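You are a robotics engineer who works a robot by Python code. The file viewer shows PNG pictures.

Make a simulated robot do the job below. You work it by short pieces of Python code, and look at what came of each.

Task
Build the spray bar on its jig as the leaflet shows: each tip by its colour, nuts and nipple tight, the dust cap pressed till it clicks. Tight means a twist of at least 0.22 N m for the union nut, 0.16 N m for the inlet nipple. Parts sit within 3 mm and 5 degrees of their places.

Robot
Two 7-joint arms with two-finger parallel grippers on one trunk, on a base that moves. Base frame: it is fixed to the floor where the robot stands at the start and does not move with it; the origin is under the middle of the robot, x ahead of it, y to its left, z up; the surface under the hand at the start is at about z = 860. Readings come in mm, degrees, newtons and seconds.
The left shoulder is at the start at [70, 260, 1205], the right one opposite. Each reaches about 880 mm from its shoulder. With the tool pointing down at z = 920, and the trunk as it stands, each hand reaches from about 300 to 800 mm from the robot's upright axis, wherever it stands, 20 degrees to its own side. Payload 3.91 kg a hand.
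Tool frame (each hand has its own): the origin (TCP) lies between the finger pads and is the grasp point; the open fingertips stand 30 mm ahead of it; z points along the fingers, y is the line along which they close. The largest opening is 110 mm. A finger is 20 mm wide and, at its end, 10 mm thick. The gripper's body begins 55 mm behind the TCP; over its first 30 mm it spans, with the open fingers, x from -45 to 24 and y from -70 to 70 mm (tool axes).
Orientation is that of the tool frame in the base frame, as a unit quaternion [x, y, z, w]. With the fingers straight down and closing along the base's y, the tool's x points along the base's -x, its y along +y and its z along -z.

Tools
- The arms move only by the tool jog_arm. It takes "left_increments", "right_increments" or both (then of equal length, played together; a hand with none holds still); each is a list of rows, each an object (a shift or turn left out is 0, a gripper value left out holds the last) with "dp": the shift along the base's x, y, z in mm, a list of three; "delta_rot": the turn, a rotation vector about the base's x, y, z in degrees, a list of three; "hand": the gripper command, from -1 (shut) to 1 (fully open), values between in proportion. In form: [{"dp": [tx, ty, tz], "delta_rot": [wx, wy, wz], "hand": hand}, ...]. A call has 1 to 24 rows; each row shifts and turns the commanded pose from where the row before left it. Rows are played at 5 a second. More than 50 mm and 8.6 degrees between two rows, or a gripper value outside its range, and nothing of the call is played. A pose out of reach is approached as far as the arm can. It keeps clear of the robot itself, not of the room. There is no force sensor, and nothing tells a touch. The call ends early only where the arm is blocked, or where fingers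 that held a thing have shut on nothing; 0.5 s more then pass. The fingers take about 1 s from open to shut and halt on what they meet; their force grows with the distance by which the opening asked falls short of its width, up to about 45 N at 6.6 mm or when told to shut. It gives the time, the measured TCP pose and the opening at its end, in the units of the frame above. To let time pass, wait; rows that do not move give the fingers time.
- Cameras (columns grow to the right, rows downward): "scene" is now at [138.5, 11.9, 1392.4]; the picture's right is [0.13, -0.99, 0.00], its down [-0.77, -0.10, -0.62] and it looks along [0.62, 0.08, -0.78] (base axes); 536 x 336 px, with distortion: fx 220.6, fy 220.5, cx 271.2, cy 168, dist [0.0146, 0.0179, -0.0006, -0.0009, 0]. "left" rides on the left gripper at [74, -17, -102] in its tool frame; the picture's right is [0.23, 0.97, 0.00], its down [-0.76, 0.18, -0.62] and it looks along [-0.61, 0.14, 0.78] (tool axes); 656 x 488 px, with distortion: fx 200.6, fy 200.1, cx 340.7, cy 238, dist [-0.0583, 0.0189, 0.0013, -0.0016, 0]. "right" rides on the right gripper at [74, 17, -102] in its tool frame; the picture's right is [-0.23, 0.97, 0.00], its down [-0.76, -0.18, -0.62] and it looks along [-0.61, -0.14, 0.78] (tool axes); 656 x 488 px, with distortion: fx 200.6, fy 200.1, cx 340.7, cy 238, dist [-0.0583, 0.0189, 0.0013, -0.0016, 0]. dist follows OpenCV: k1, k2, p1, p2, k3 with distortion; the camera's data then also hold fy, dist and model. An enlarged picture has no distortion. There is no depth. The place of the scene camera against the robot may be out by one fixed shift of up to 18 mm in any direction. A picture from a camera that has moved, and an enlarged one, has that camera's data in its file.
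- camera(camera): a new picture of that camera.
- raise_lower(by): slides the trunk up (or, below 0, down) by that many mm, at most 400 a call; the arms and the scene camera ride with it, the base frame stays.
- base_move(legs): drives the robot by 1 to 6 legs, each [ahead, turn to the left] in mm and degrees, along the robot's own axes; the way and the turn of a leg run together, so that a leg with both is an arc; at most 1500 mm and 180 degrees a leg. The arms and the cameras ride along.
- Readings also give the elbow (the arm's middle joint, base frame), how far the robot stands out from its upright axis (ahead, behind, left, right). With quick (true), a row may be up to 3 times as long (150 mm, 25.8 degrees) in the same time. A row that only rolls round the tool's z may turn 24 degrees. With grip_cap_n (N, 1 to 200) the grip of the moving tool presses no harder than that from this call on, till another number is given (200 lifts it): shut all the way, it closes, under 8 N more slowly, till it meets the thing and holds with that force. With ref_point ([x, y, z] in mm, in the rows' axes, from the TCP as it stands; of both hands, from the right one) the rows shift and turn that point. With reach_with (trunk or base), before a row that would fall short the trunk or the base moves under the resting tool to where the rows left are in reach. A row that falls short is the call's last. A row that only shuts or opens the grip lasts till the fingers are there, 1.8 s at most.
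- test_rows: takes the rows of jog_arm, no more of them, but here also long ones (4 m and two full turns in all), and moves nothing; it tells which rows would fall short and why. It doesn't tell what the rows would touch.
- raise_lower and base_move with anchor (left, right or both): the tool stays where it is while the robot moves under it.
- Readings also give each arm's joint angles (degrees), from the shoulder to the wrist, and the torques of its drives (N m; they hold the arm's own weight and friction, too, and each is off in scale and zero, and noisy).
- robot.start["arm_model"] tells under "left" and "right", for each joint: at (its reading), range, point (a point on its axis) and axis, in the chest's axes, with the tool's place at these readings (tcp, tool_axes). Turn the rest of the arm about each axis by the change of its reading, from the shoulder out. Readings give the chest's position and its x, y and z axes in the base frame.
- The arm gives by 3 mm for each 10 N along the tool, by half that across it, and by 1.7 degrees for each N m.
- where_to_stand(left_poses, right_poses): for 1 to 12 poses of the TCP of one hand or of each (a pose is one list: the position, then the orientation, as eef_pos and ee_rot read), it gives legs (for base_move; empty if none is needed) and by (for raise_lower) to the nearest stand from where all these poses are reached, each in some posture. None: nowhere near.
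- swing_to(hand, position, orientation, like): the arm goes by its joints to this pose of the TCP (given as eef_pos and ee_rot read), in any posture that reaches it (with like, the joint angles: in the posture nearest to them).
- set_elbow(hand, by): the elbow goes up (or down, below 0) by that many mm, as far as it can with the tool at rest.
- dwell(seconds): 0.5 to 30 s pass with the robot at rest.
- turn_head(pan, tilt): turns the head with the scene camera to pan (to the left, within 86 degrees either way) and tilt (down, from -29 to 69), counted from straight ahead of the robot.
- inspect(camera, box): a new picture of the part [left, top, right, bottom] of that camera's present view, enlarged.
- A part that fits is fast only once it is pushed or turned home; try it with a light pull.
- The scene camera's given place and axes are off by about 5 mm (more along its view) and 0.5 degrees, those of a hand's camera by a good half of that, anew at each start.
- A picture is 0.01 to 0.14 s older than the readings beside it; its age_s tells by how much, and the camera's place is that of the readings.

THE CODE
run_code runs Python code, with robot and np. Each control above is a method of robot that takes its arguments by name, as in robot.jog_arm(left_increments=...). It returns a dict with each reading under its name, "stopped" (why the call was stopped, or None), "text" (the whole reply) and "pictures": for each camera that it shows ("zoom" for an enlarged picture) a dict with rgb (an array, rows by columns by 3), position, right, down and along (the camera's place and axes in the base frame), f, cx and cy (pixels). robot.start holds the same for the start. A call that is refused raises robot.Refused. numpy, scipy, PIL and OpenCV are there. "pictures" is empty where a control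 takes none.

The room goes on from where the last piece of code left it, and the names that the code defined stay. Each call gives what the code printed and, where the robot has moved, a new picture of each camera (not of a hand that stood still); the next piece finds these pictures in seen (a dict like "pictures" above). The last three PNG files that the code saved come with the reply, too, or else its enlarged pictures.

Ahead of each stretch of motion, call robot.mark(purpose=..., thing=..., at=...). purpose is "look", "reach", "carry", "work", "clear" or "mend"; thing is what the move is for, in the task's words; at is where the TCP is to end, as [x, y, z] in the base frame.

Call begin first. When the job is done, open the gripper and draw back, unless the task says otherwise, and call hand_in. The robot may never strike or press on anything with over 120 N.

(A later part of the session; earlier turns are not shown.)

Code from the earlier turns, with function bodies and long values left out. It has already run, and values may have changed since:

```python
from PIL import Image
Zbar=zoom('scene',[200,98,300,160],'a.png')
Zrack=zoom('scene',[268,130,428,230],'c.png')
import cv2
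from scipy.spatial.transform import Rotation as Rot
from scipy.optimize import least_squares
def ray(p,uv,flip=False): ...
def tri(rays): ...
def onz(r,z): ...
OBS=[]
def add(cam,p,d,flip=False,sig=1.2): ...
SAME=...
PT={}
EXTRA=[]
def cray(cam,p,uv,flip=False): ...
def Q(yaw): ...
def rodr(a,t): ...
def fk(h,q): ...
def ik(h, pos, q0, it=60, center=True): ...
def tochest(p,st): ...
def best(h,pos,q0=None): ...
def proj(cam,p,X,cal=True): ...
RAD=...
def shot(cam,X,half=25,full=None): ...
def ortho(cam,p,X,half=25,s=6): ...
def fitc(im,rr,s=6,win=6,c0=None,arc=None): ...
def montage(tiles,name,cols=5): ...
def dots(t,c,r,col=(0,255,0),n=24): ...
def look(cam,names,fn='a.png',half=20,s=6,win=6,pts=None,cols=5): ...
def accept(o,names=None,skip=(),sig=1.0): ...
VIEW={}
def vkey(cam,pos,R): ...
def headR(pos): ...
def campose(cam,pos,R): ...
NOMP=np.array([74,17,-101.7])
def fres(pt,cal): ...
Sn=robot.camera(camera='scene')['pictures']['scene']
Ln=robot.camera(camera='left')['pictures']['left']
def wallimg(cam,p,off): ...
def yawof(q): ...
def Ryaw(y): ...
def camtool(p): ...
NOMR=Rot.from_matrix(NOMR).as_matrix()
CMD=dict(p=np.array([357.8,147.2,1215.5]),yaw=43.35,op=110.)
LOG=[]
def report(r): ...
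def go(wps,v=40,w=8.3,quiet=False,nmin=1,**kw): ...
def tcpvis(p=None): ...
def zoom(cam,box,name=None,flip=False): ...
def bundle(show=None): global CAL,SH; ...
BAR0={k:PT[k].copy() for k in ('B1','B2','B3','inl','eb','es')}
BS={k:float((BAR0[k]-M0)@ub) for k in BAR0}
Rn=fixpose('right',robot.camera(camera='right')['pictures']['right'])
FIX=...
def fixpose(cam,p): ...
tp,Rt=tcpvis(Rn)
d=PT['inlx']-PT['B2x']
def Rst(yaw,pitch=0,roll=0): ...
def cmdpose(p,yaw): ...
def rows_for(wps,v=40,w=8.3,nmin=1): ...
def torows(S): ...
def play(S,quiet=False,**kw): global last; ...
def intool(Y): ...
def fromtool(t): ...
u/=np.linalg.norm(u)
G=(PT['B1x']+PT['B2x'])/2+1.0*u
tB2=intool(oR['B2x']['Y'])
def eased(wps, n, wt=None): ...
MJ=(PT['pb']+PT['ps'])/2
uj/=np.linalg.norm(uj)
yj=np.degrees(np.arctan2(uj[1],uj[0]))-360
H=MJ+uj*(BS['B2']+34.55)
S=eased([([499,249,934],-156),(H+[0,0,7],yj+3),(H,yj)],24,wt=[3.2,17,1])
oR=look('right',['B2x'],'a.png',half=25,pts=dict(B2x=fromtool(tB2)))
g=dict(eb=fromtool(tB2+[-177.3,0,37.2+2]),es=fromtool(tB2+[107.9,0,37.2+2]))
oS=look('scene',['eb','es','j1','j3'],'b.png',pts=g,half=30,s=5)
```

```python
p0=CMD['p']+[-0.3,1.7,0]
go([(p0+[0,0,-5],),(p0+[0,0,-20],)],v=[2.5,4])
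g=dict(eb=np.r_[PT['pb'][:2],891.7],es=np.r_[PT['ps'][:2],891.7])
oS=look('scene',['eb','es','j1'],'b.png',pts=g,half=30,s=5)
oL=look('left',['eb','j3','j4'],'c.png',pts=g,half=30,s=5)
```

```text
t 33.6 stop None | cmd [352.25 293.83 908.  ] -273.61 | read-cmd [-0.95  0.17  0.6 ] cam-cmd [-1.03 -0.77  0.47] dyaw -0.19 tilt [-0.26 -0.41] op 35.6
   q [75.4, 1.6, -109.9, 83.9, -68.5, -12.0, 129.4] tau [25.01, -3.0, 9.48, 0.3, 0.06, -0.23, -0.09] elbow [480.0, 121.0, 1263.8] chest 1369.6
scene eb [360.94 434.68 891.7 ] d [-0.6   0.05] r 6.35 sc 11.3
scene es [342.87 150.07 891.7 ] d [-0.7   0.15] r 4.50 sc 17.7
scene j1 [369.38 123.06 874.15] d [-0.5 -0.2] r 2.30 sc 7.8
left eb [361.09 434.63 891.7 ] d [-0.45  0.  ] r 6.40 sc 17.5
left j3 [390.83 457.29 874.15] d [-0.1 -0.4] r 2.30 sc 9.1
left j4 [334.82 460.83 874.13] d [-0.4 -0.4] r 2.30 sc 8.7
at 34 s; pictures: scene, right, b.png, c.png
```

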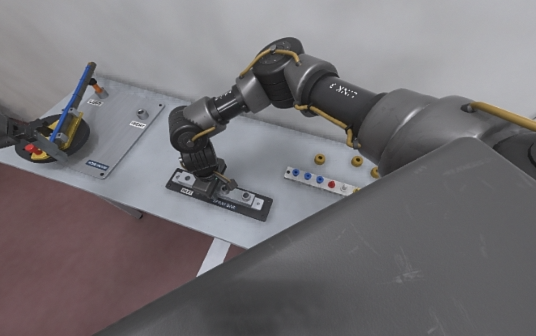

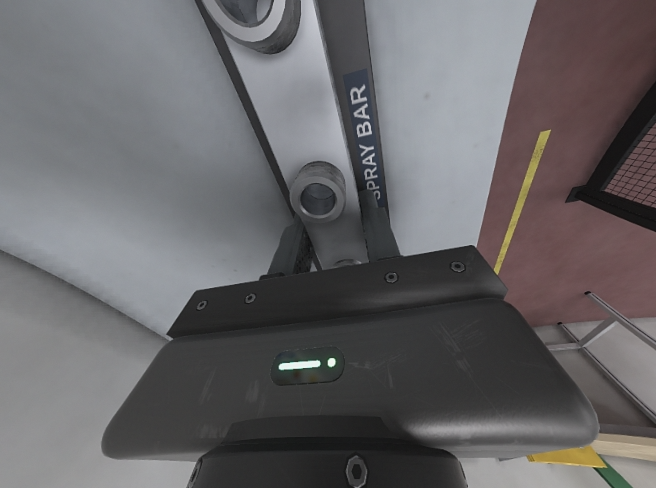

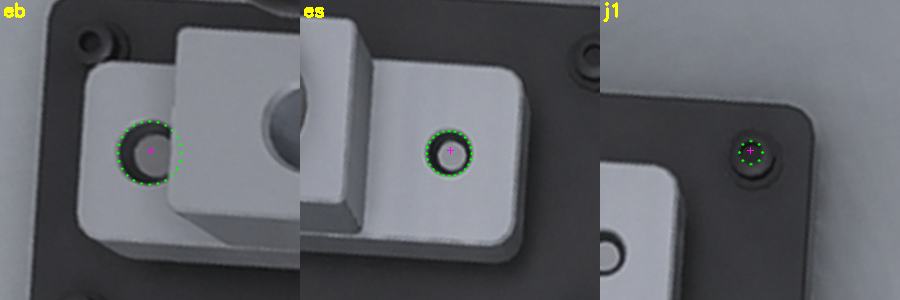

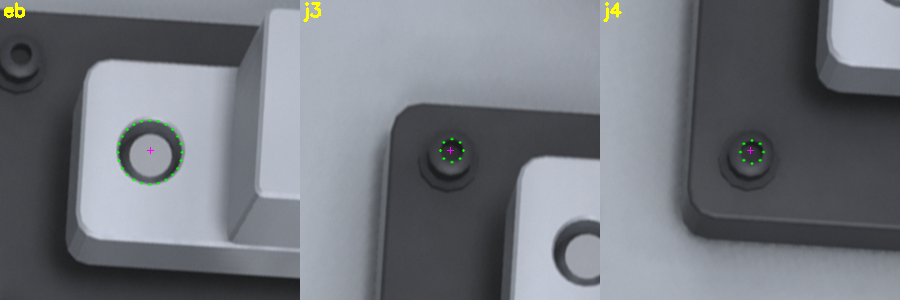

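```python
go([(CMD['p']+[0,0,-7],)],v=3.5,quiet=True)
robot.mark(purpose='clear',thing='spray bar',at=[365,255,975])
go([(None,None,46)],quiet=True)
go([(CMD['p']+[0,0,58],),([365,255,975],)],v=[22,25])
Pj={k:np.r_[(MJ+uj*BS[k])[:2],BAR0[k][2]+10.5] for k in BS}
for k in Pj: PT[k+'j']=Pj[k];RAD[k+'j']=RAD[k]
oR=look('right',['B1j','B2j','B3j','inlj','ps','j1','j2','j3','j4','pb'],'a.png',half=22)
oS=look('scene',['ebj','esj','B1j','inlj','ps','pb','j1'],'b.png')
oL=look('left',['ebj','inlj','B1j','j3','j4','pb'],'c.png')
print('edge',[onz(cray('scene',Zbar,(0,20)),860),onz(cray('scene',Zbar,(535,148)),860),onz(cray('scene',Zrack,(535,87)),860)])
```

```text
t 36.6 stop None | cmd [365. 255. 975.] -273.61 | read-cmd [-0.5 -0.2  1.2] cam-cmd [ 0.53 -0.14 -0.2 ] dyaw -0.13 tilt [ 0.02 -0.32] op 45.7
   q [84.6, 7.8, -110.3, 101.4, -70.5, -9.2, 139.8] tau [21.31, -0.83, 7.33, -0.74, -0.16, 0.02, -0.09] elbow [519.7, 100.4, 1322.8] chest 1370.2
right B1j [354.43 330.64 918.59] d [-0.33  3.38] r 9.32 sc 9.3
right B2j [349.91 259.99 918.58] d [-0.46  2.33] r 9.32 sc 6.9
right B3j [345.55 189.69 918.59] d [-0.42  1.79] r 9.28 sc 21.4
right inlj [353.76 396.79 900.75] d [-5.08  4.96] r 9.74 sc 1.6
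right ps [343.45 152.17 890.2 ] d [-0.12  2.25] r 2.74 sc 23.9
right j3 [395.26 460.36 874.15] d [4.33 2.67] r 2.15 sc 1.4
right j4 [333.09 465.02 874.13] d [-2.12  3.79] r 2.23 sc 1.3
right pb [365.83 438.13 890.21] d [4.29 3.5 ] r 4.10 sc 1.2
scene ebj [362.62 436.73 881.42] d [1.08 2.12] r 6.71 sc 6.5
scene esj [343.53 150.16 881.43] d [-0.04  0.21] r 4.88 sc 12.6
scene B1j [355.47 327.77 918.59] d [0.71 0.5 ] r 9.37 sc 8.3
scene inlj [359.34 392.46 900.75] d [0.5  0.62] r 9.20 sc 9.2
scene ps [343.32 150.01 890.2 ] d [-0.25  0.08] r 2.74 sc 13.0
scene pb [361.37 434.54 890.21] d [-0.17 -0.08] r 4.22 sc 7.4
scene j1 [369.79 123.39 874.15] d [-0.08  0.12] r 2.32 sc 7.8
left ebj [362.16 434.27 881.42] d [ 0.62 -0.33] r 6.92 sc 12.2
left inlj [359.51 391.04 900.75] d [ 0.67 -0.79] r 9.28 sc 10.9
left B1j [355.51 325.72 918.59] d [ 0.75 -1.54] r 9.28 sc 10.0
left j3 [391.09 457.69 874.15] d [0.17 0.  ] r 2.27 sc 8.8
left j4 [335.09 461.31 874.13] d [-0.12  0.08] r 2.27 sc 8.8
left pb [361.37 434.63 890.21] d [-0.17  0.  ] r 4.14 sc 11.4
edge [array([713.91, 441.13, 860.  ]), array([688.9 ,  60.36, 860.  ]), array([ 662.78, -342.37,  860.  ])]
at 37 s; pictures: scene, right, a.png, b.png, c.png
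```

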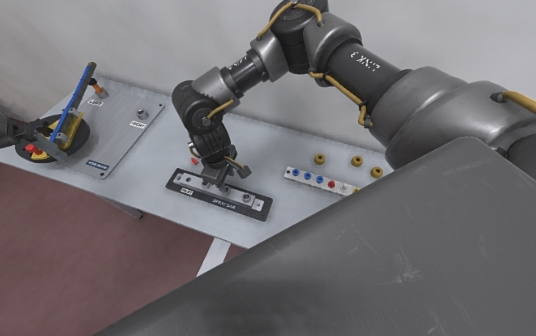

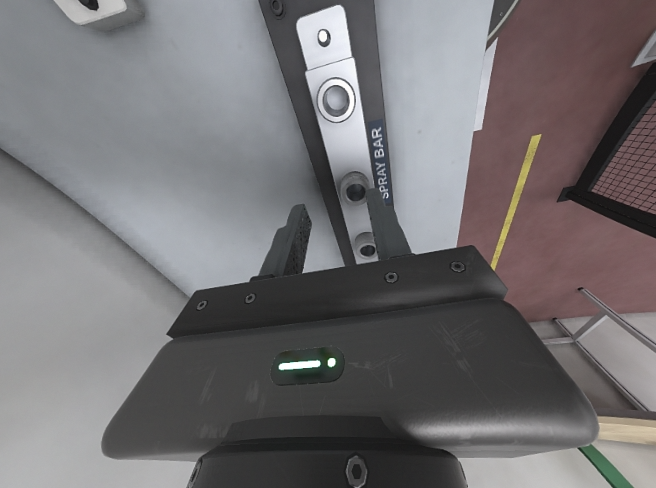

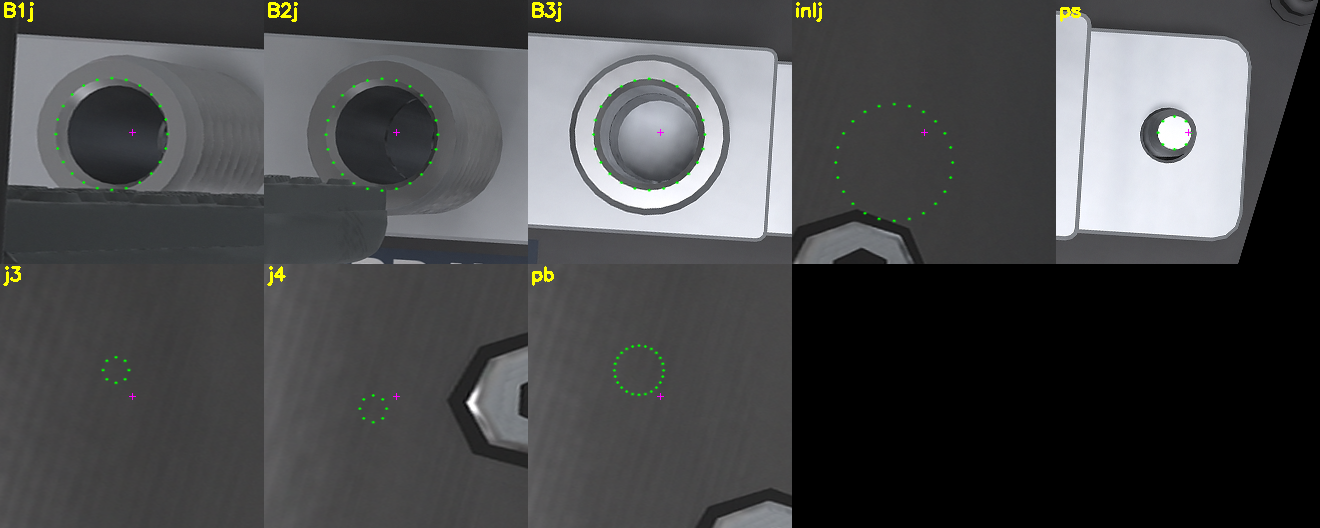

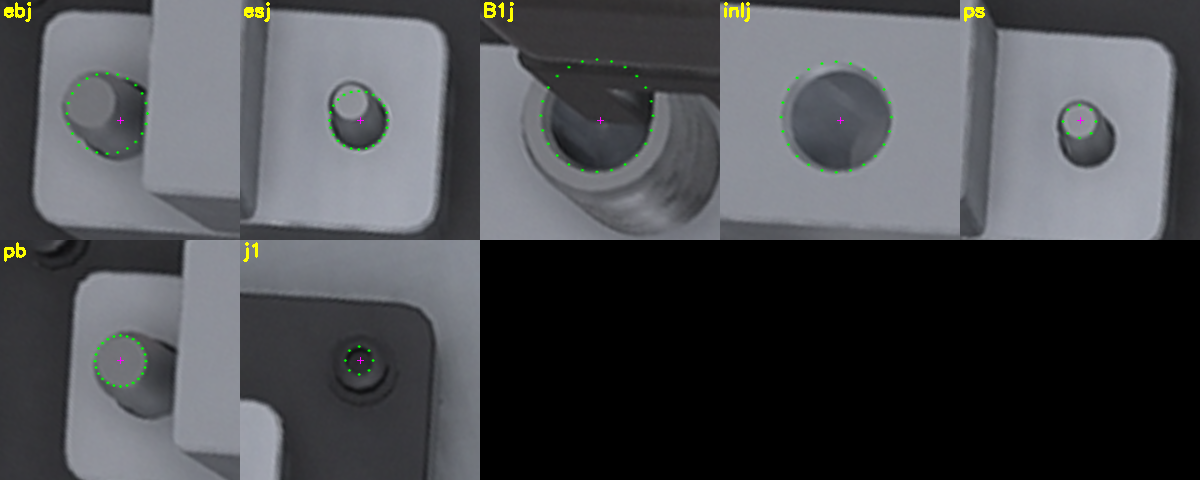

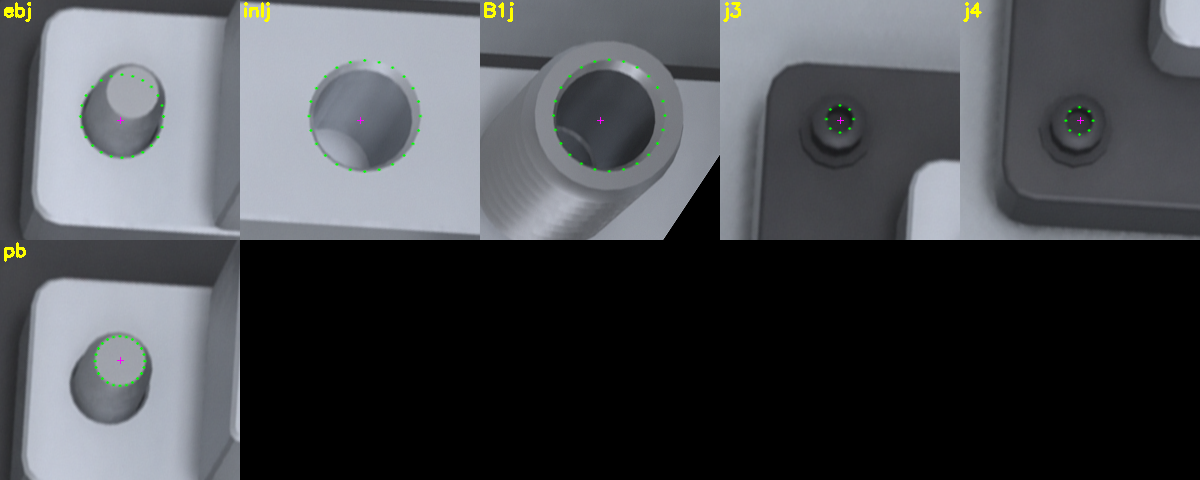

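```python
accept(oR,('B1j','B2j','B3j','ps'));accept(oS,('inlj','B1j'),sig=1.5);accept(oL,('inlj','B1j'))
SAME.append(['B1j','B2j','B3j'])
EXTRA.append(lambda pt,cal:[(np.linalg.norm(pt[a+'j']-pt[b+'j'])-np.linalg.norm(pt[a]-pt[b]))/.1 for a,b in (('B1','B2'),('B2','B3'),('B1','inl'))]+[(pt['B1j'][2]-pt['inlj'][2]-pt['B1'][2]+pt['inl'][2])/.1]+list((pt['B1j']+pt['B3j']-2*pt['B2j'])/.1))
bundle(['B1j','B2j','B3j','inlj','pb','ps','S1','S2','S3','B1'])
Rn=fixpose('right',robot.camera(camera='right')['pictures']['right'])
tp,Rt=tcpvis(Rn);print(tp-CMD['p'],np.degrees(np.arctan2(-Rt[1,0],-Rt[0,0])),np.degrees(Rt[:2,2]))
T2=dict(inl=(358,392,935),inlU=(358,392,990),B1=(354,327,940),B3=(346,188,940),B3U=(346,188,1000),S1=(488,60,912),yelU=(474,-149,960),grnU=(472,-190,960),nipU=(469,-232,960),n1=(575,-11,892),n2=(603,-143,892),cap=(566,-285,892))
for st in [(0,0,43,165),(-29,-27,43,165),(-29,-27,47,165),(-29,-27,47,130),(-25,-31,50,165),(-25,-31,50,130)]:
    print(st,' '.join('%s:%d'%(k,best('right',tochest(T2[k],st))[0]) for k in T2))
zoom('scene',[230,0,400,106],'a.png');
```

```text
cost 31.2 n 375 right [ 2.97  0.1  -3.94 -0.03 -0.12  0.26] +- [0.35 0.34 0.55 0.09 0.09 0.09]
B1 [612.7  186.46 908.48] [0.4  0.41 0.68]
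B1j [354.47 327.25 920.74] [0.54 0.55 0.8 ]
B2j [350.03 257.55 920.74] [0.49 0.49 0.8 ]
B3j [345.6  187.84 920.74] [0.5  0.49 0.81]
S1 [488.12  61.14 890.08] [0.49 0.46 0.76]
S2 [485.49  19.22 890.08] [0.53 0.51 0.76]
S3 [482.66 -22.72 890.08] [0.59 0.56 0.76]
inlj [358.73 392.01 902.62] [0.65 0.57 0.88]
pb [361.69 435.02 890.4 ] [0.61 0.6  0.73]
ps [343.56 150.33 890.39] [0.48 0.47 0.73]
[ 0.17 -1.47  0.32] 86.3762159522793 [ 0.01 -0.08]
(0, 0, 43, 165) inl:10 inlU:12 B1:19 B3:23 B3U:23 S1:26 yelU:9 grnU:9 nipU:11 n1:30 n2:34 cap:38
(-29, -27, 43, 165) inl:4 inlU:7 B1:18 B3:24 B3U:24 S1:26 yelU:14 grnU:13 nipU:14 n1:30 n2:33 cap:41
(-29, -27, 47, 165) inl:13 inlU:14 B1:22 B3:24 B3U:24 S1:27 yelU:12 grnU:12 nipU:13 n1:30 n2:34 cap:41
(-29, -27, 47, 130) inl:14 inlU:15 B1:23 B3:24 B3U:23 S1:25 yelU:7 grnU:7 nipU:8 n1:27 n2:30 cap:37
(-25, -31, 50, 165) inl:16 inlU:18 B1:25 B3:24 B3U:24 S1:27 yelU:10 grnU:11 nipU:12 n1:31 n2:36 cap:40
(-25, -31, 50, 130) inl:17 inlU:18 B1:25 B3:24 B3U:21 S1:24 yelU:5 grnU:6 nipU:7 n1:28 n2:31 cap:35
at 37 s; pictures: a.png
```

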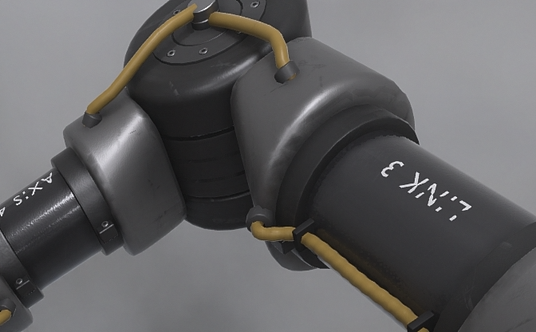

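```python
robot.mark(purpose='reach',thing='first strainer (step back so the elbow clears the wall)',at=[488,61,913])
r=robot.base_move(legs=[[-40,4]]);print(r['text'])
def resect(cam,o,names=None,skip=(),ps=1.0,rs=0.12,quiet=False):
    ks=[k for k in o if (names is None or k in names) and k not in skip]
    p=o[ks[0]]['p'];R=np.array([p['right'],p['down'],p['along']]).T;key=vkey(cam,np.array(p['position'],float),R)
    def res(v):
        VIEW[key]=v
        return np.concatenate([(proj(cam,o[k]['p'],PT[k])[0]-o[k]['uv'])/o[k]['p']['f']*((PT[k]-p['position'])@p['along'])/0.25 for k in ks]+[v[:3]/ps,v[3:]/rs])
    s=least_squares(res,np.zeros(6),loss='soft_l1',f_scale=2);VIEW[key]=s.x
    if not quiet: print('view',s.x,'res mm',s.fun[:-6]*.25)
    if cam=='right':
        tp,Rt=tcpvis(p);print('tcp-cmd',tp-CMD['p'],'dyaw %.2f'%((np.degrees(np.arctan2(-Rt[1,0],-Rt[0,0]))-CMD['yaw']+180)%360-180),'tilt',np.degrees(Rt[:2,2]));return tp
for c in ('scene','left'):
    p=robot.camera(camera=c)['pictures'][c];FIX[c]={k:p[k] for k in ('position','right','down','along')}
cp,cR=camtool(robot.camera(camera='right')['pictures']['right'])
print(cp,np.degrees(np.arctan2(-cR[1,0],-cR[0,0]))-360,yawof(r['right_ee_rot'])-360,np.degrees(cR[:2,2]))
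CMD['p']=(cp+np.array(r['right_eef_pos']))/2;CMD['yaw']=(np.degrees(np.arctan2(-cR[1,0],-cR[0,0]))+yawof(r['right_ee_rot']))/2-360
oR=look('right',['B1j','B2j','B3j','ps','j1','j2'],'a.png',half=22)
oS=look('scene',['ps','pb','j1','j2','j3','j4','S1','S3','n1','n2'],'b.png')
oL=look('left',['inlj','B1j','j3','j4','pb'],'c.png')
```

```text
t: 38.1
left_eef_pos: [133.3, 573.6, 1165.9]
left_ee_rot: [-0.401, 0.916, 0.0, 0.0]
left_opening: 109.6
left_joint angles: [114.5, 33.0, -121.2, 97.1, -70.4, 18.0, 151.6]
left_joint torques: [20.27, -3.73, 8.07, -2.95, 0.09, -0.13, 0.08]
left_elbow: [-96.7, 550.4, 1493.7]
right_eef_pos: [318.1, 251.2, 975.6]
right_ee_rot: [0.709, -0.705, 0.001, 0.002]
right_opening: 45.7
right_joint angles: [84.6, 7.7, -110.3, 101.3, -70.5, -9.1, 139.8]
right_joint torques: [22.0, -0.71, 7.46, -0.51, -0.05, -0.08, -0.07]
right_elbow: [483.3, 109.5, 1323.0]
trunk travel left (down, up): [-880.0, 60.0]
robot x, y, heading: [-28.6, -27.1, 47.5]
stands out: [603.0, 284.0, 526.0, 347.0]
chest position: [-27.0, -27.9, 1369.8]
chest axes: [[0.6786, 0.7345, 0.0], [-0.7345, 0.6786, -0.0004], [-0.0003, 0.0002, 1.0]]
head pan, tilt: [-27.9, 60.0]
[317.23 251.21 975.28] -269.68564835095503 -269.6756648057428 [ 0.02 -0.33]
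right B1j [354.55 328.21 920.74] d [0.08 0.96] r 9.24 sc 11.0
right B2j [349.82 258.38 920.74] d [-0.21  0.83] r 9.20 sc 6.8
right B3j [345.26 188.88 920.74] d [-0.33  1.04] r 9.20 sc 14.7
right ps [343.18 151.45 890.39] d [-0.38  1.12] r 2.78 sc 18.4
right j1 [369.31 125.03 874.35] d [-0.54  1.42] r 2.32 sc 9.2
right j2 [313.78 128.51 874.34] d [-0.25  1.25] r 2.32 sc 9.3
scene ps [345.6  151.49 890.39] d [2.04 1.17] r 2.74 sc 12.1
scene pb [363.86 435.81 890.4 ] d [2.17 0.79] r 4.14 sc 6.9
scene j1 [372.02 124.78 874.35] d [2.17 1.17] r 2.27 sc 7.9
scene j2 [316.23 128.47 874.34] d [2.21 1.21] r 2.32 sc 7.8
scene j3 [393.31 458.9  874.35] d [2.21 0.83] r 2.23 sc 7.9
scene j4 [337.79 462.7  874.34] d [2.42 1.04] r 2.27 sc 8.2
scene S1 [490.08  62.06 890.08] d [1.96 0.92] r 11.92 sc 8.6
scene S3 [484.87 -21.68 890.08] d [2.21 1.04] r 11.96 sc 9.4
scene n1 [576.53  -9.96 880.49] d [1.5  0.88] r 7.67 sc 11.7
scene n2 [ 604.26 -141.31  880.49] d [1.46 1.  ] r 7.67 sc 11.5
left inlj [359.73 391.3  902.62] d [ 1.   -0.71] r 9.20 sc 10.7
left B1j [355.55 326.5  920.74] d [ 1.08 -0.75] r 9.24 sc 10.7
left j3 [392.06 457.23 874.35] d [ 0.96 -0.83] r 2.23 sc 8.8
left j4 [336.33 460.83 874.34] d [ 0.96 -0.83] r 2.27 sc 8.8
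left pb [362.36 434.19 890.4 ] d [ 0.67 -0.83] r 4.14 sc 7.7
at 38 s; pictures: scene, right, left, a.png, b.png, c.png
```

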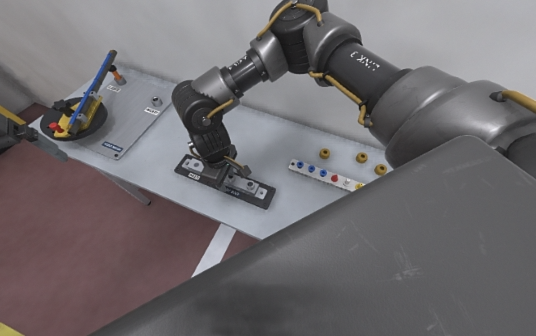

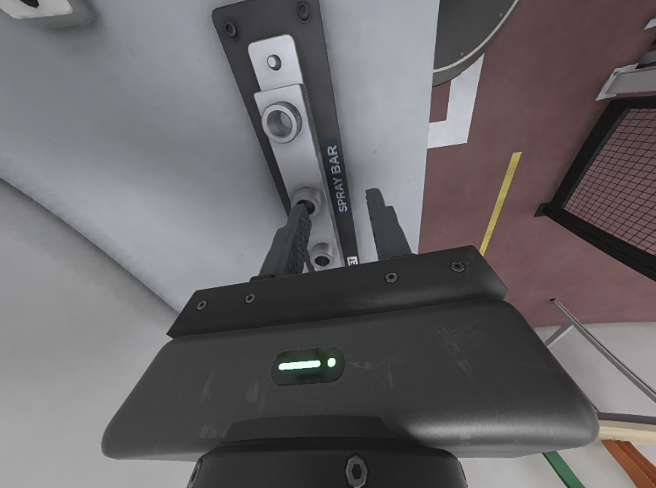

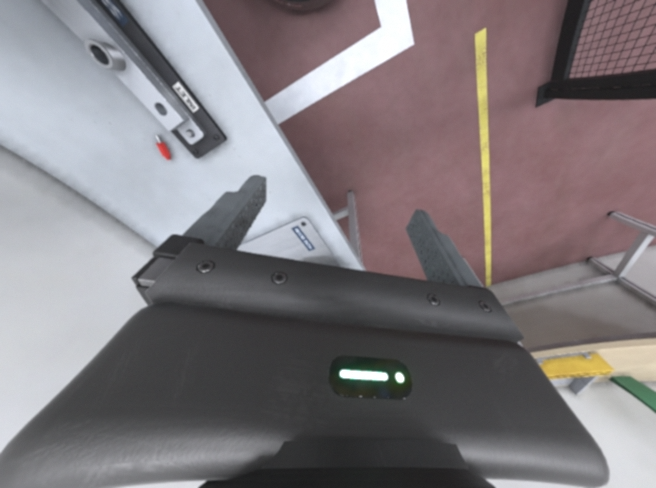

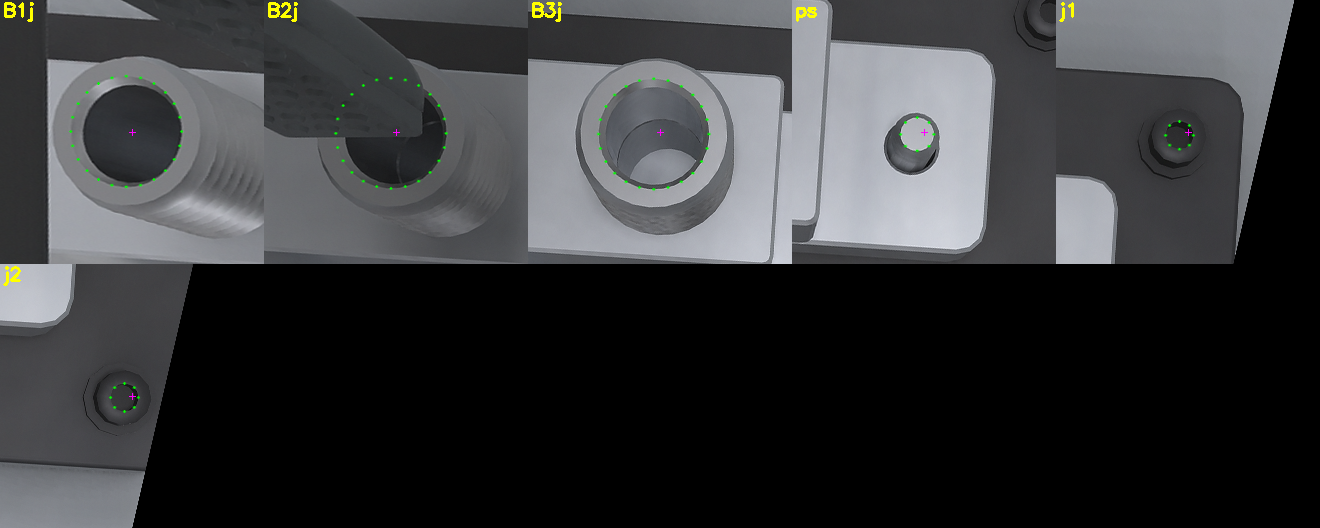

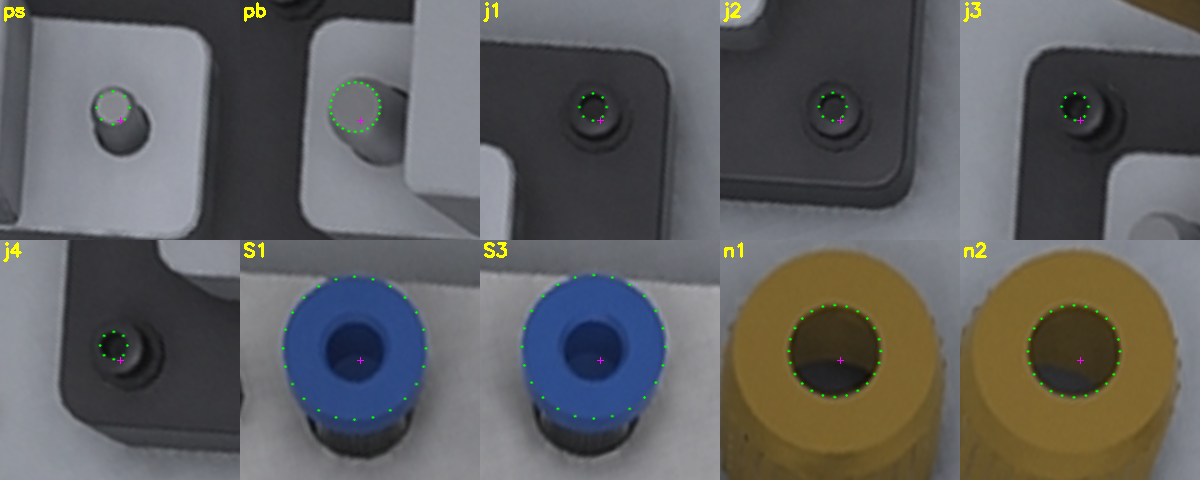

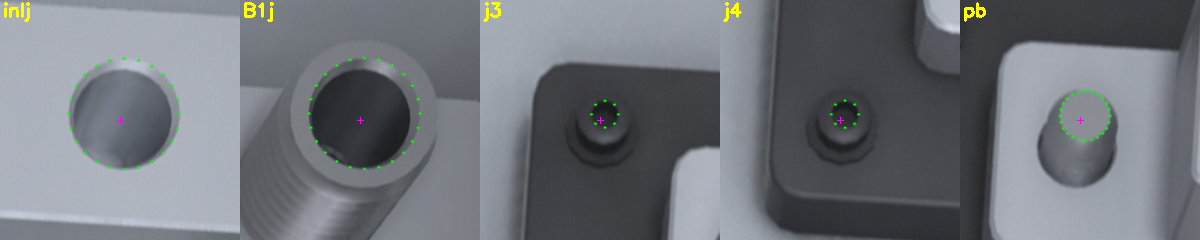

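```python
accept(oR,skip=('B2j',));accept(oS);accept(oL)
bundle(['B1j','B2j','B3j','inlj','S1','S2','S3'])
tp,Rt=tcpvis(oR['B1j']['p']);print(tp-CMD['p'],np.degrees(np.arctan2(-Rt[1,0],-Rt[0,0]))-360,np.degrees(Rt[:2,2]))
CMD['p']=tp;CMD['yaw']=np.degrees(np.arctan2(-Rt[1,0],-Rt[0,0]))-360
YJ=-273.6
def at(X,z): return np.array([X[0],X[1],z],float)
def fl(X): return [round(float(x),1) for x in X]
robot.mark(purpose='reach',thing='first strainer',at=fl(at(PT['S1'],912)))
S=eased([(at(PT['S1']+[-25,25,0],965),YJ,40),(at(PT['S1'],945),),(at(PT['S1'],930),)],11,wt=[5,1.3,.7]);print(np.linalg.norm(np.diff(S[:,:3],axis=0),axis=1))
play(S)
oR=look('right',['S1','S2','S3','scl','red'],'a.png',half=22)
```

```text
cost 35.0 n 433 right [ 3.01  0.22 -3.96  0.01 -0.14  0.26] +- [0.34 0.33 0.54 0.09 0.09 0.08]
B1j [354.66 327.47 920.8 ] [0.47 0.49 0.73]
B2j [350.13 257.77 920.8 ] [0.41 0.42 0.73]
B3j [345.61 188.06 920.8 ] [0.41 0.41 0.73]
S1 [488.06  61.28 890.08] [0.46 0.43 0.74]
S2 [485.41  19.36 890.08] [0.5  0.48 0.74]
S3 [482.62 -22.57 890.08] [0.56 0.52 0.74]
inlj [358.89 392.18 902.66] [0.58 0.51 0.81]
[ 0.12 -0.75  0.3 ] -269.6406080850312 [ 0.04 -0.08]
[11.38 22.76 34.14 34.14 34.14 34.14 34.14 27.74 24.3  10.85  5.56]
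t 40.7 stop None | cmd [488.06  61.28 930.  ] -273.6 | read-cmd [ 1.14  1.32 -1.4 ] cam-cmd [ 0.53  1.87 -1.78] dyaw 0.05 tilt [-0.15 -0.26] op 39.8
   q [81.2, 45.2, -117.3, 111.2, -60.4, -17.3, 113.6] tau [18.24, 0.67, 7.02, 0.83, -0.01, -0.09, -0.01] elbow [582.1, -119.2, 1313.8] chest 1370.4
right S1 [486.77  60.82 890.08] d [-1.29 -0.46] r 12.04 sc 10.8
right S2 [484.04  18.66 890.08] d [-1.38 -0.71] r 12.04 sc 12.3
right S3 [481.37 -23.4  890.08] d [-1.25 -0.83] r 12.00 sc 14.0
right scl [488.46  87.18 877.89] d [-1.17  0.04] r 2.32 sc 7.9
at 41 s; pictures: scene, right, a.png
```

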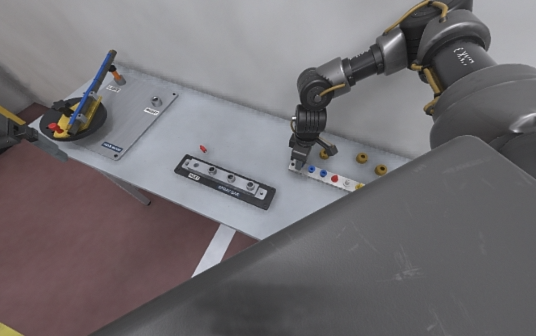

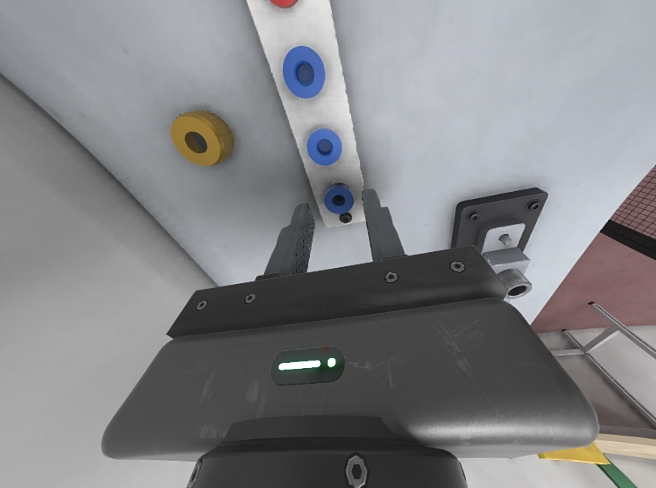

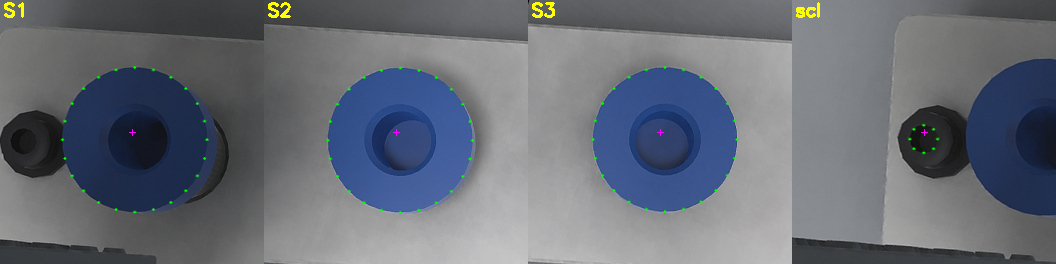

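```python
o2=look('right',['n1','ps','j1','j2','B3j'],'a.png',half=22);oR.update(o2)
CMD['p']=resect('right',oR)
go([(at(PT['S1'],912),)],v=7)
o=look('right',['S1','S2','S3'],'a.png',half=22);resect('right',o)
go([(None,None,0)],grip_cap_n=20)
o=look('right',['S1','S2','S3'],'a.png',half=22);tS=intool(o['S1']['Y']);print(tS)
robot.mark(purpose='carry',thing='first strainer into the port next to the inlet',at=fl(at(PT['B1j'],951)))
go([(CMD['p']+[0,0,8],)],v=4)
o=look('right',['S1','S2','S3'],'b.png',half=22,pts=dict(S1=fromtool(tS)));print(intool(o['S1']['Y']))
zoom('right',[285,175,395,257],'c.png');
```

```text
right n1 [573.65 -11.47 880.36] d [-1.29 -0.71] r 7.75 sc 12.9
right ps [341.35 150.81 890.37] d [-2.21  0.33] r 2.83 sc 7.3
right j1 [368.06 123.67 874.36] d [-1.79 -0.21] r 2.32 sc 9.9
right j2 [311.94 127.35 874.35] d [-2.12 -0.08] r 2.32 sc 10.9
right B3j [343.61 188.51 920.8 ] d [-2.    0.46] r 9.32 sc 10.9
view [-0.92  0.5   1.08 -0.01 -0.06 -0.05] res mm [ 0.01  0.01 -0.03  0.13  0.09  0.08  0.03 -0.36 -0.14  0.07 -0.17 -0.11  0.02  0.06  0.    0.03  0.12  0.06]
tcp-cmd [ 1.33  0.72 -0.52] dyaw -0.00 tilt [ 0.08 -0.02]
t 41.7 stop None | cmd [488.06  61.28 912.  ] -273.6 | read-cmd [-0.56 -0.08 -1.  ] cam-cmd [-1.29  0.73 -1.66] dyaw 0.04 tilt [-0.06 -0.27] op 39.8
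   q [78.8, 44.6, -117.5, 109.1, -58.6, -18.4, 112.0] tau [18.51, 1.57, 6.71, 0.84, 0.01, -0.17, 0.01] elbow [582.3, -115.0, 1302.2] chest 1370.4
right S1 [488.31  61.24 890.08] d [ 0.25 -0.04] r 12.04 sc 10.8
right S2 [485.58  19.07 890.08] d [ 0.17 -0.29] r 12.00 sc 11.5
right S3 [482.87 -22.9  890.08] d [ 0.25 -0.33] r 12.00 sc 14.3
view [0.23 0.   0.39 0.   0.01 0.  ] res mm [ 0.   -0.07 -0.02  0.08  0.04 -0.01]
tcp-cmd [-0.16  0.3  -0.3 ] dyaw -0.00 tilt [-0.01  0.  ]
t 42.9 stop None | cmd [488.06  61.28 912.  ] -273.6 | read-cmd [-1.16  1.22 -0.1 ] cam-cmd [-1.78  0.79 -1.41] dyaw 0.04 tilt [-0.11 -0.3 ] op 23.3
   q [78.8, 44.6, -117.4, 109.1, -58.7, -18.4, 112.1] tau [18.68, 1.02, 6.9, 0.47, -0.06, -0.04, -0.16] elbow [582.3, -115.0, 1302.2] chest 1370.4
right S1 [488.23  61.03 890.08] d [ 0.17 -0.25] r 12.00 sc 8.1
right S2 [485.87  19.24 890.08] d [ 0.46 -0.12] r 11.96 sc 11.8
right S3 [483.2  -22.57 890.08] d [0.58 0.  ] r 11.92 sc 14.3
[ 0.24 -0.18 21.92]
t 43.6 stop None | cmd [488.06  61.28 920.  ] -273.6 | read-cmd [0.44 0.42 0.4 ] cam-cmd [-1.02  1.26 -0.25] dyaw -0.02 tilt [-0.11 -0.25] op 23.3
   q [79.7, 45.0, -117.0, 110.1, -59.7, -18.0, 112.8] tau [18.62, 1.18, 6.52, 0.62, -0.03, 0.02, -0.02] elbow [582.2, -114.4, 1306.5] chest 1370.4
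right S1 [488.43  60.86 898.08] d [ 0.21 -0.17] r 12.00 sc 8.2
right S2 [485.16  18.7  890.08] d [-0.25 -0.67] r 12.00 sc 11.4
right S3 [482.49 -23.11 890.08] d [-0.12 -0.54] r 11.96 sc 14.8
[ 0.39 -0.4  21.92]
at 44 s; pictures: scene, right, a.png, b.png, c.png
```

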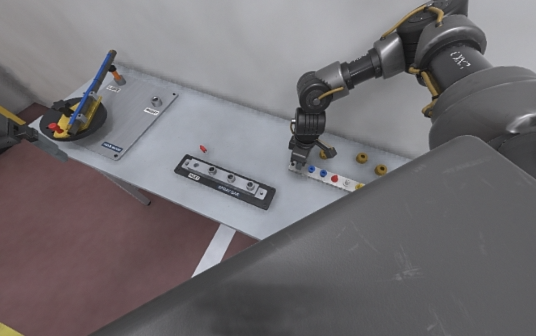

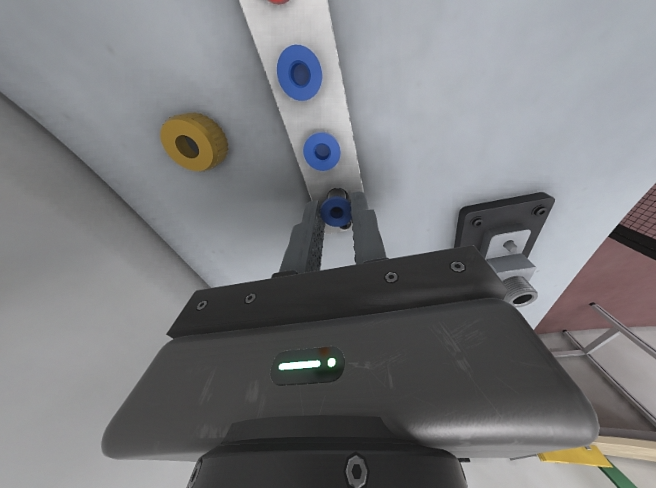

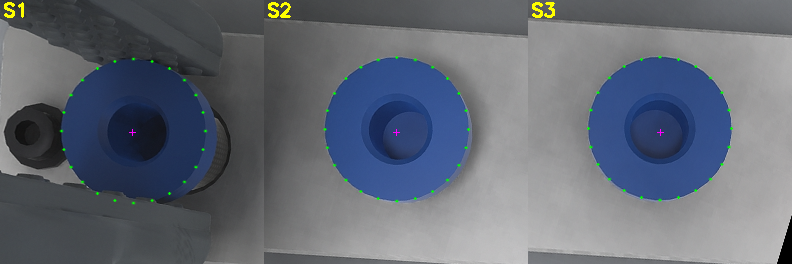

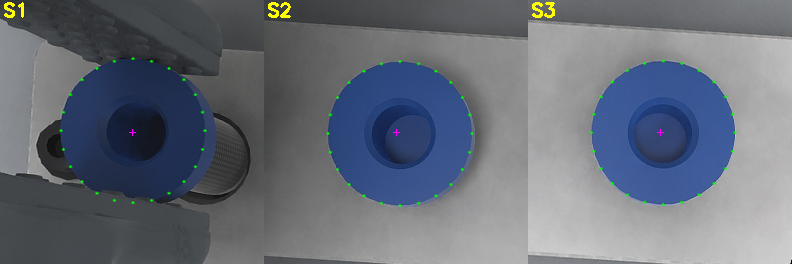

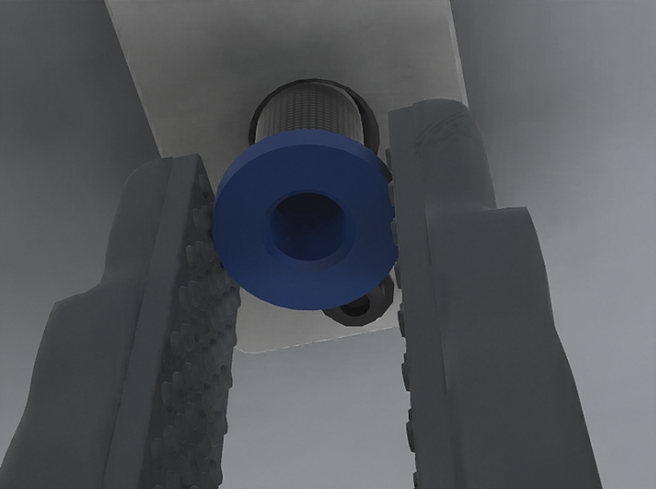

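```python
S=eased([(at(CMD['p'],945),),(at(CMD['p']+[-18,35,0],988),),(at(PT['B1j']+[5,-10,0],992),),(at(PT['B1j'],982),)],14,wt=[1.2,2,8,1]);print(np.linalg.norm(np.diff(S[:,:3],axis=0),axis=1))
play(S)
oR=look('right',['S1','B1j','B2j','B3j'],'a.png',half=25,pts=dict(S1=fromtool(tS)));print(intool(oR['S1']['Y']))
resect('right',oR,skip=('S1',))
def overlay(cam,circles,fn,half=30,center=None,scale=1):
    c=np.mean([x[0] for x in circles],0) if center is None else center
    p=shot(cam,c,half);t=p['rgb'].copy()
    if scale!=1: t=cv2.resize(t,None,fx=scale,fy=scale,interpolation=cv2.INTER_CUBIC)
    cols=[(0,255,0),(255,0,0),(255,255,0),(255,0,255),(0,255,255),(255,128,0)]
    for i,(X,r_) in enumerate(circles):
        a=np.linspace(0,2*np.pi,24,endpoint=False)
        for u in (proj(cam,p,np.array(X)+np.c_[r_*np.cos(a),r_*np.sin(a),0*a])+.5)*scale-.5: cv2.circle(t,(int(u[0]*16),int(u[1]*16)),12,cols[i%6],-1,cv2.LINE_AA,4)
    if scale!=1:
        u=(proj(cam,p,c)[0]*scale).astype(int);t=np.pad(t,((300,300),(300,300),(0,0)))[u[1]+50:u[1]+550,u[0]+50:u[0]+550]
    if fn: Image.fromarray(t).save(fn)
    return t
cs=[(fromtool(tS),12),(fromtool(tS+[0,0,28]),7.5),(PT['B1j'],9.3)]
montage([overlay(c,cs,None,scale=2) for c in ('scene','left')],'b.png')
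```

```text
[ 7.06 14.12 27.23 29.63 29.96 31.42 31.42 31.42 31.42 31.42 31.42 31.42 10.3   5.08]
t 46.9 stop None | cmd [354.66 327.47 982.  ] -273.6 | read-cmd [-1.96  1.13 -0.9 ] cam-cmd [-1.95  0.48 -0.41] dyaw -0.07 tilt [-0.11 -0.29] op 23.3
   q [85.9, 1.9, -110.3, 79.5, -69.3, -0.2, 129.1] tau [24.03, -1.0, 7.84, -1.06, 0.06, -0.17, -0.04] elbow [454.6, 135.5, 1333.4] chest 1369.9
right S1 [355.07 327.09 960.08] d [ 0.25 -0.12] r 12.00 sc 8.3
right B1j [355.36 327.26 920.8 ] d [ 0.71 -0.21] r 9.20 sc 5.5
right B2j [350.84 257.68 920.8 ] d [ 0.71 -0.08] r 9.20 sc 15.9
[ 0.35 -0.44 21.92]
view [ 0.63  0.01 -0.19  0.    0.02  0.01] res mm [ 0.03  0.03  0.01 -0.03]
tcp-cmd [-0.69  0.09  0.15] dyaw 0.01 tilt [-0.02  0.01]
at 47 s; pictures: scene, right, a.png, b.png
```

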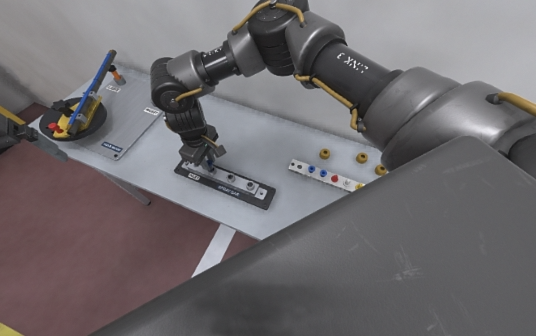

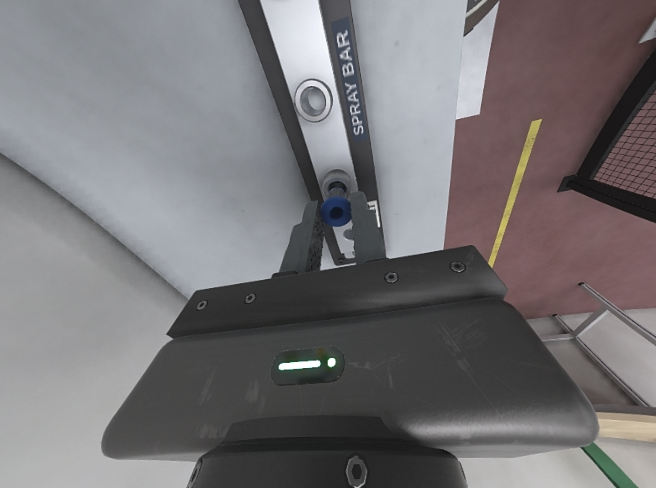

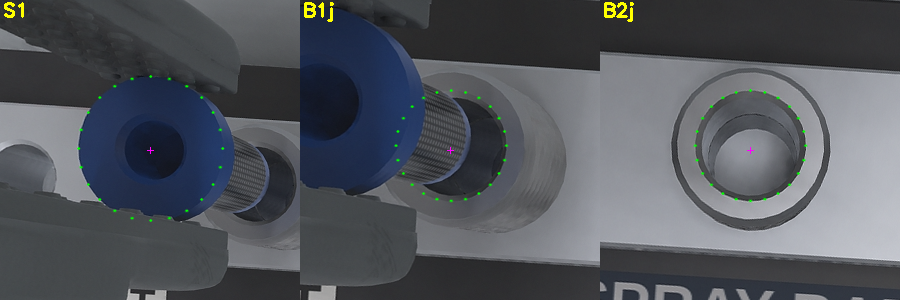

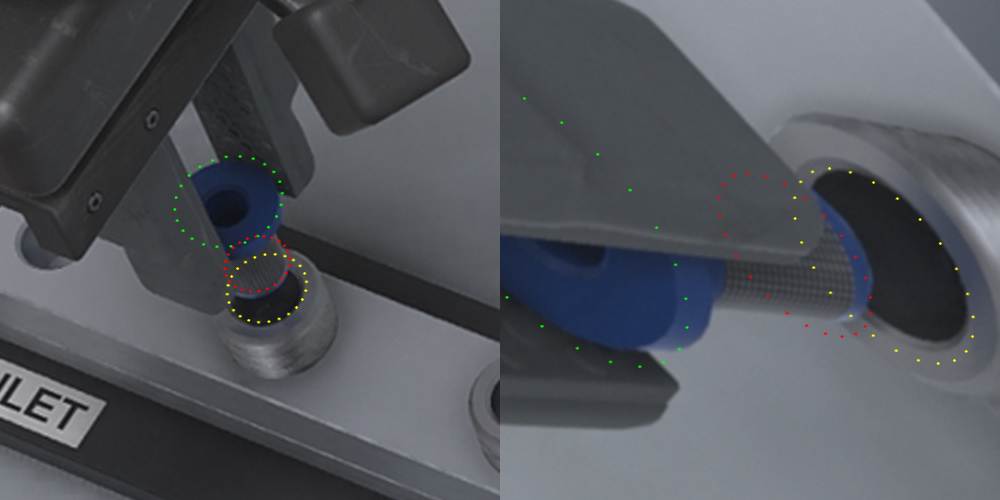

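```python
p0=CMD['p']+[0.3,0.3,0]
go([(at(p0,970),),(at(p0,951.6),)],v=[6,6.5],quiet=True)
o=look('right',['S1','B2j'],'a.png',half=25,pts=dict(S1=fromtool(tS)));t=intool(o['S1']['Y']);print(t)
assert np.linalg.norm(t-tS)<1
robot.mark(purpose='clear',thing='first strainer',at=fl(at(p0,975)))
go([(None,None,34)],quiet=True)
go([(at(p0,972),None,40)],v=11)
RAD['Sj']=(11.5,12.5)
o=look('right',['Sj','B2j'],'a.png',half=25,pts=dict(Sj=PT['B1j']+[0,0,4.2]))
oS=look('scene',['Sj'],'b.png',half=25,pts=dict(Sj=PT['B1j']+[0,0,4.2]))
oL=look('left',['Sj'],'c.png',half=25,pts=dict(Sj=PT['B1j']+[0,0,4.2]))
```

```text
right S1 [355.37 327.35 929.68] d [ 0.25 -0.17] r 12.00 sc 8.7
right B2j [350.01 257.68 920.8 ] d [-0.12 -0.08] r 9.20 sc 15.5
[ 0.39 -0.44 21.92]
t 50.3 stop None | cmd [354.96 327.77 972.  ] -273.6 | read-cmd [-0.86  0.43 -0.5 ] cam-cmd [-1.6   1.25 -0.59] dyaw -0.02 tilt [-0.05 -0.14] op 40.1
   q [84.6, 1.8, -110.3, 78.1, -69.0, -1.1, 127.9] tau [23.5, -1.02, 7.43, -0.85, -0.06, -0.13, -0.01] elbow [454.5, 135.2, 1322.5] chest 1369.9
right Sj [355.03 326.51 925.  ] d [ 0.38 -0.96] r 11.96 sc 11.5
right B2j [349.96 257.18 920.8 ] d [-0.17 -0.58] r 9.20 sc 16.1
scene Sj [354.28 326.88 925.  ] d [-0.38 -0.58] r 11.92 sc 6.2
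left Sj [354.41 326.51 925.  ] d [-0.25 -0.96] r 11.88 sc 5.2
at 50 s; pictures: scene, right, a.png, b.png, c.png
```

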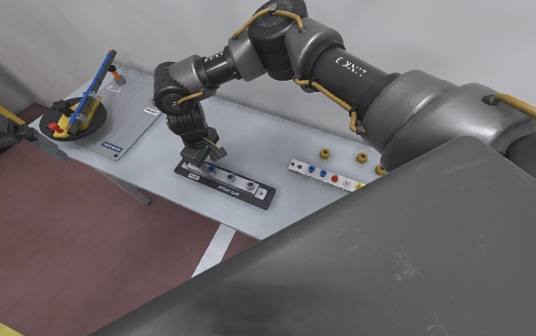

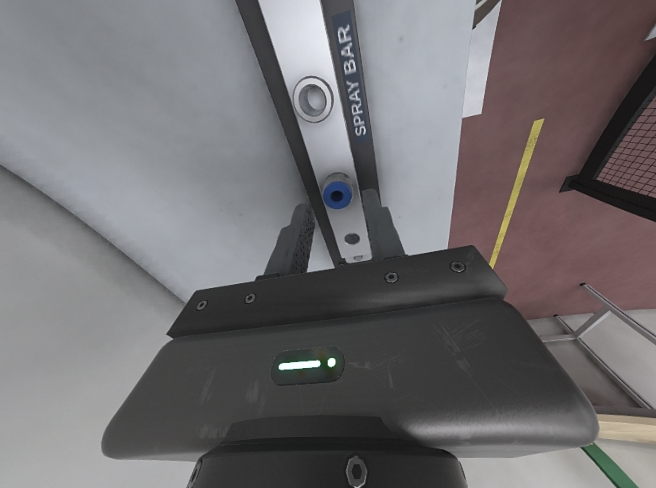

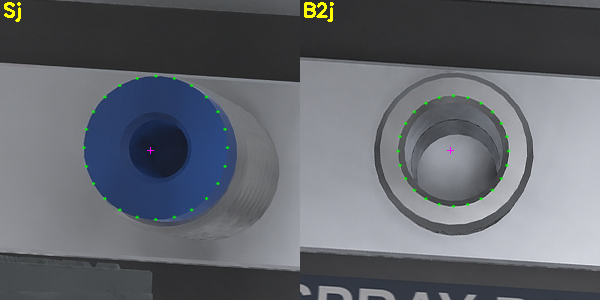

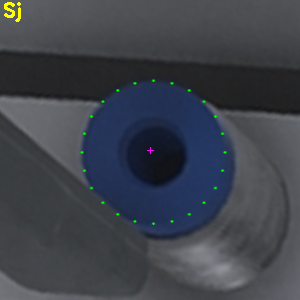

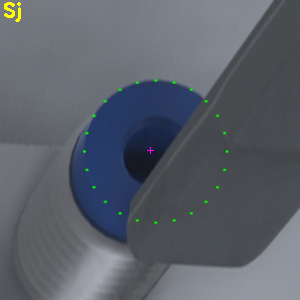

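```python
import io,contextlib
def qlook(*a,**k):
    with contextlib.redirect_stdout(io.StringIO()): return look(*a,**k)
def travel(wps,wt=None,vmax=36,wmax=8.2,quiet=True,**kw):
    for n in range(3,80):
        S=eased(wps,n,wt);D=np.diff(S,axis=0)
        if np.linalg.norm(D[:,:3],axis=1).max()<=vmax and np.abs(D[:,3]).max()<=wmax: break
    return play(S,quiet,**kw)
def pick_strainer(k,label):
    robot.mark(purpose='reach',thing=label,at=fl(at(PT[k],912)))
    travel([(at(PT[k]+[-20,25,0],965),YJ,40),(at(PT[k],945),),(at(PT[k],928),)],wt=[7,1.3,.8])
    o=look('right',[k,'scl'],'a.png',half=22);d=o[k]['Y']-PT[k];assert np.linalg.norm(d)<3
    CMD['p']=CMD['p']-d
    go([(at(PT[k],912),)],v=8,quiet=True)
    go([(None,None,0)],quiet=True,grip_cap_n=20);print(last['right_opening']);assert 22<last['right_opening']<25
    o=look('right',[k],'a.png',half=22);t=intool(o[k]['Y']);print(t);return t
def place_strainer(k,t,B,refs,label):
    robot.mark(purpose='carry',thing=label,at=fl(at(PT[B],951.6)))
    u=PT[B]-CMD['p'];u[2]=0;L=np.linalg.norm(u);u/=L
    go([(at(CMD['p'],917),)],quiet=True) if False else None
    travel([(at(CMD['p'],940),),(at(CMD['p']+u*35,985),),(at(PT[B]-u*10,990),),(at(PT[B],981),)],wt=[2.2,2,L/40,1])
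    o=look('right',[k,B]+refs,'a.png',half=25,pts={k:fromtool(t)});t2=intool(o[k]['Y']);print(t2);assert np.linalg.norm(t2-t)<1
    d=o[B]['Y']-o[k]['Y'];d[2]=0;print('shift',d);assert np.linalg.norm(d)<3
    return d
def seat_strainer(k,t,B,d,label):
    p0=CMD['p']+d+[0,0.3,0]
    go([(at(p0,970),),(at(p0,951.6),)],v=[6,6.5],quiet=True)
    o=look('right',[k],'a.png',half=25,pts={k:fromtool(t)});assert np.linalg.norm(intool(o[k]['Y'])-t)<1
    robot.mark(purpose='clear',thing=label,at=fl(at(p0,972)))
    go([(None,None,34)],quiet=True)
    go([(at(p0,972),None,40)],v=11)
    look('right',['Sj'],'a.png',half=25,pts=dict(Sj=PT[B]+[0,0,4.2]))
    look('scene',['Sj'],'b.png',half=25,pts=dict(Sj=PT[B]+[0,0,4.2]))
t=pick_strainer('S2','second strainer')
d=place_strainer('S2',t,'B2j',['B3j'],'second strainer into the middle port')
```

```text
right S2 [484.95  19.78 890.08] d [-0.46  0.42] r 12.04 sc 11.8
right scl [489.37  88.31 877.89] d [-0.25  1.17] r 2.32 sc 9.7
23.3
right S2 [485.7   19.07 890.08] d [ 0.29 -0.29] r 11.96 sc 8.8
[ 0.27 -0.31 21.92]
right S2 [350.46 257.43 959.08] d [ 0.04 -0.04] r 11.96 sc 8.7
right B2j [349.92 257.23 920.8 ] d [-0.21 -0.54] r 9.20 sc 6.0
right B3j [345.4  187.64 920.8 ] d [-0.21 -0.42] r 9.20 sc 18.2
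[ 0.31 -0.35 21.92]
shift [-0.54 -0.21  0.  ]
at 59 s; pictures: scene, right, a.png
```

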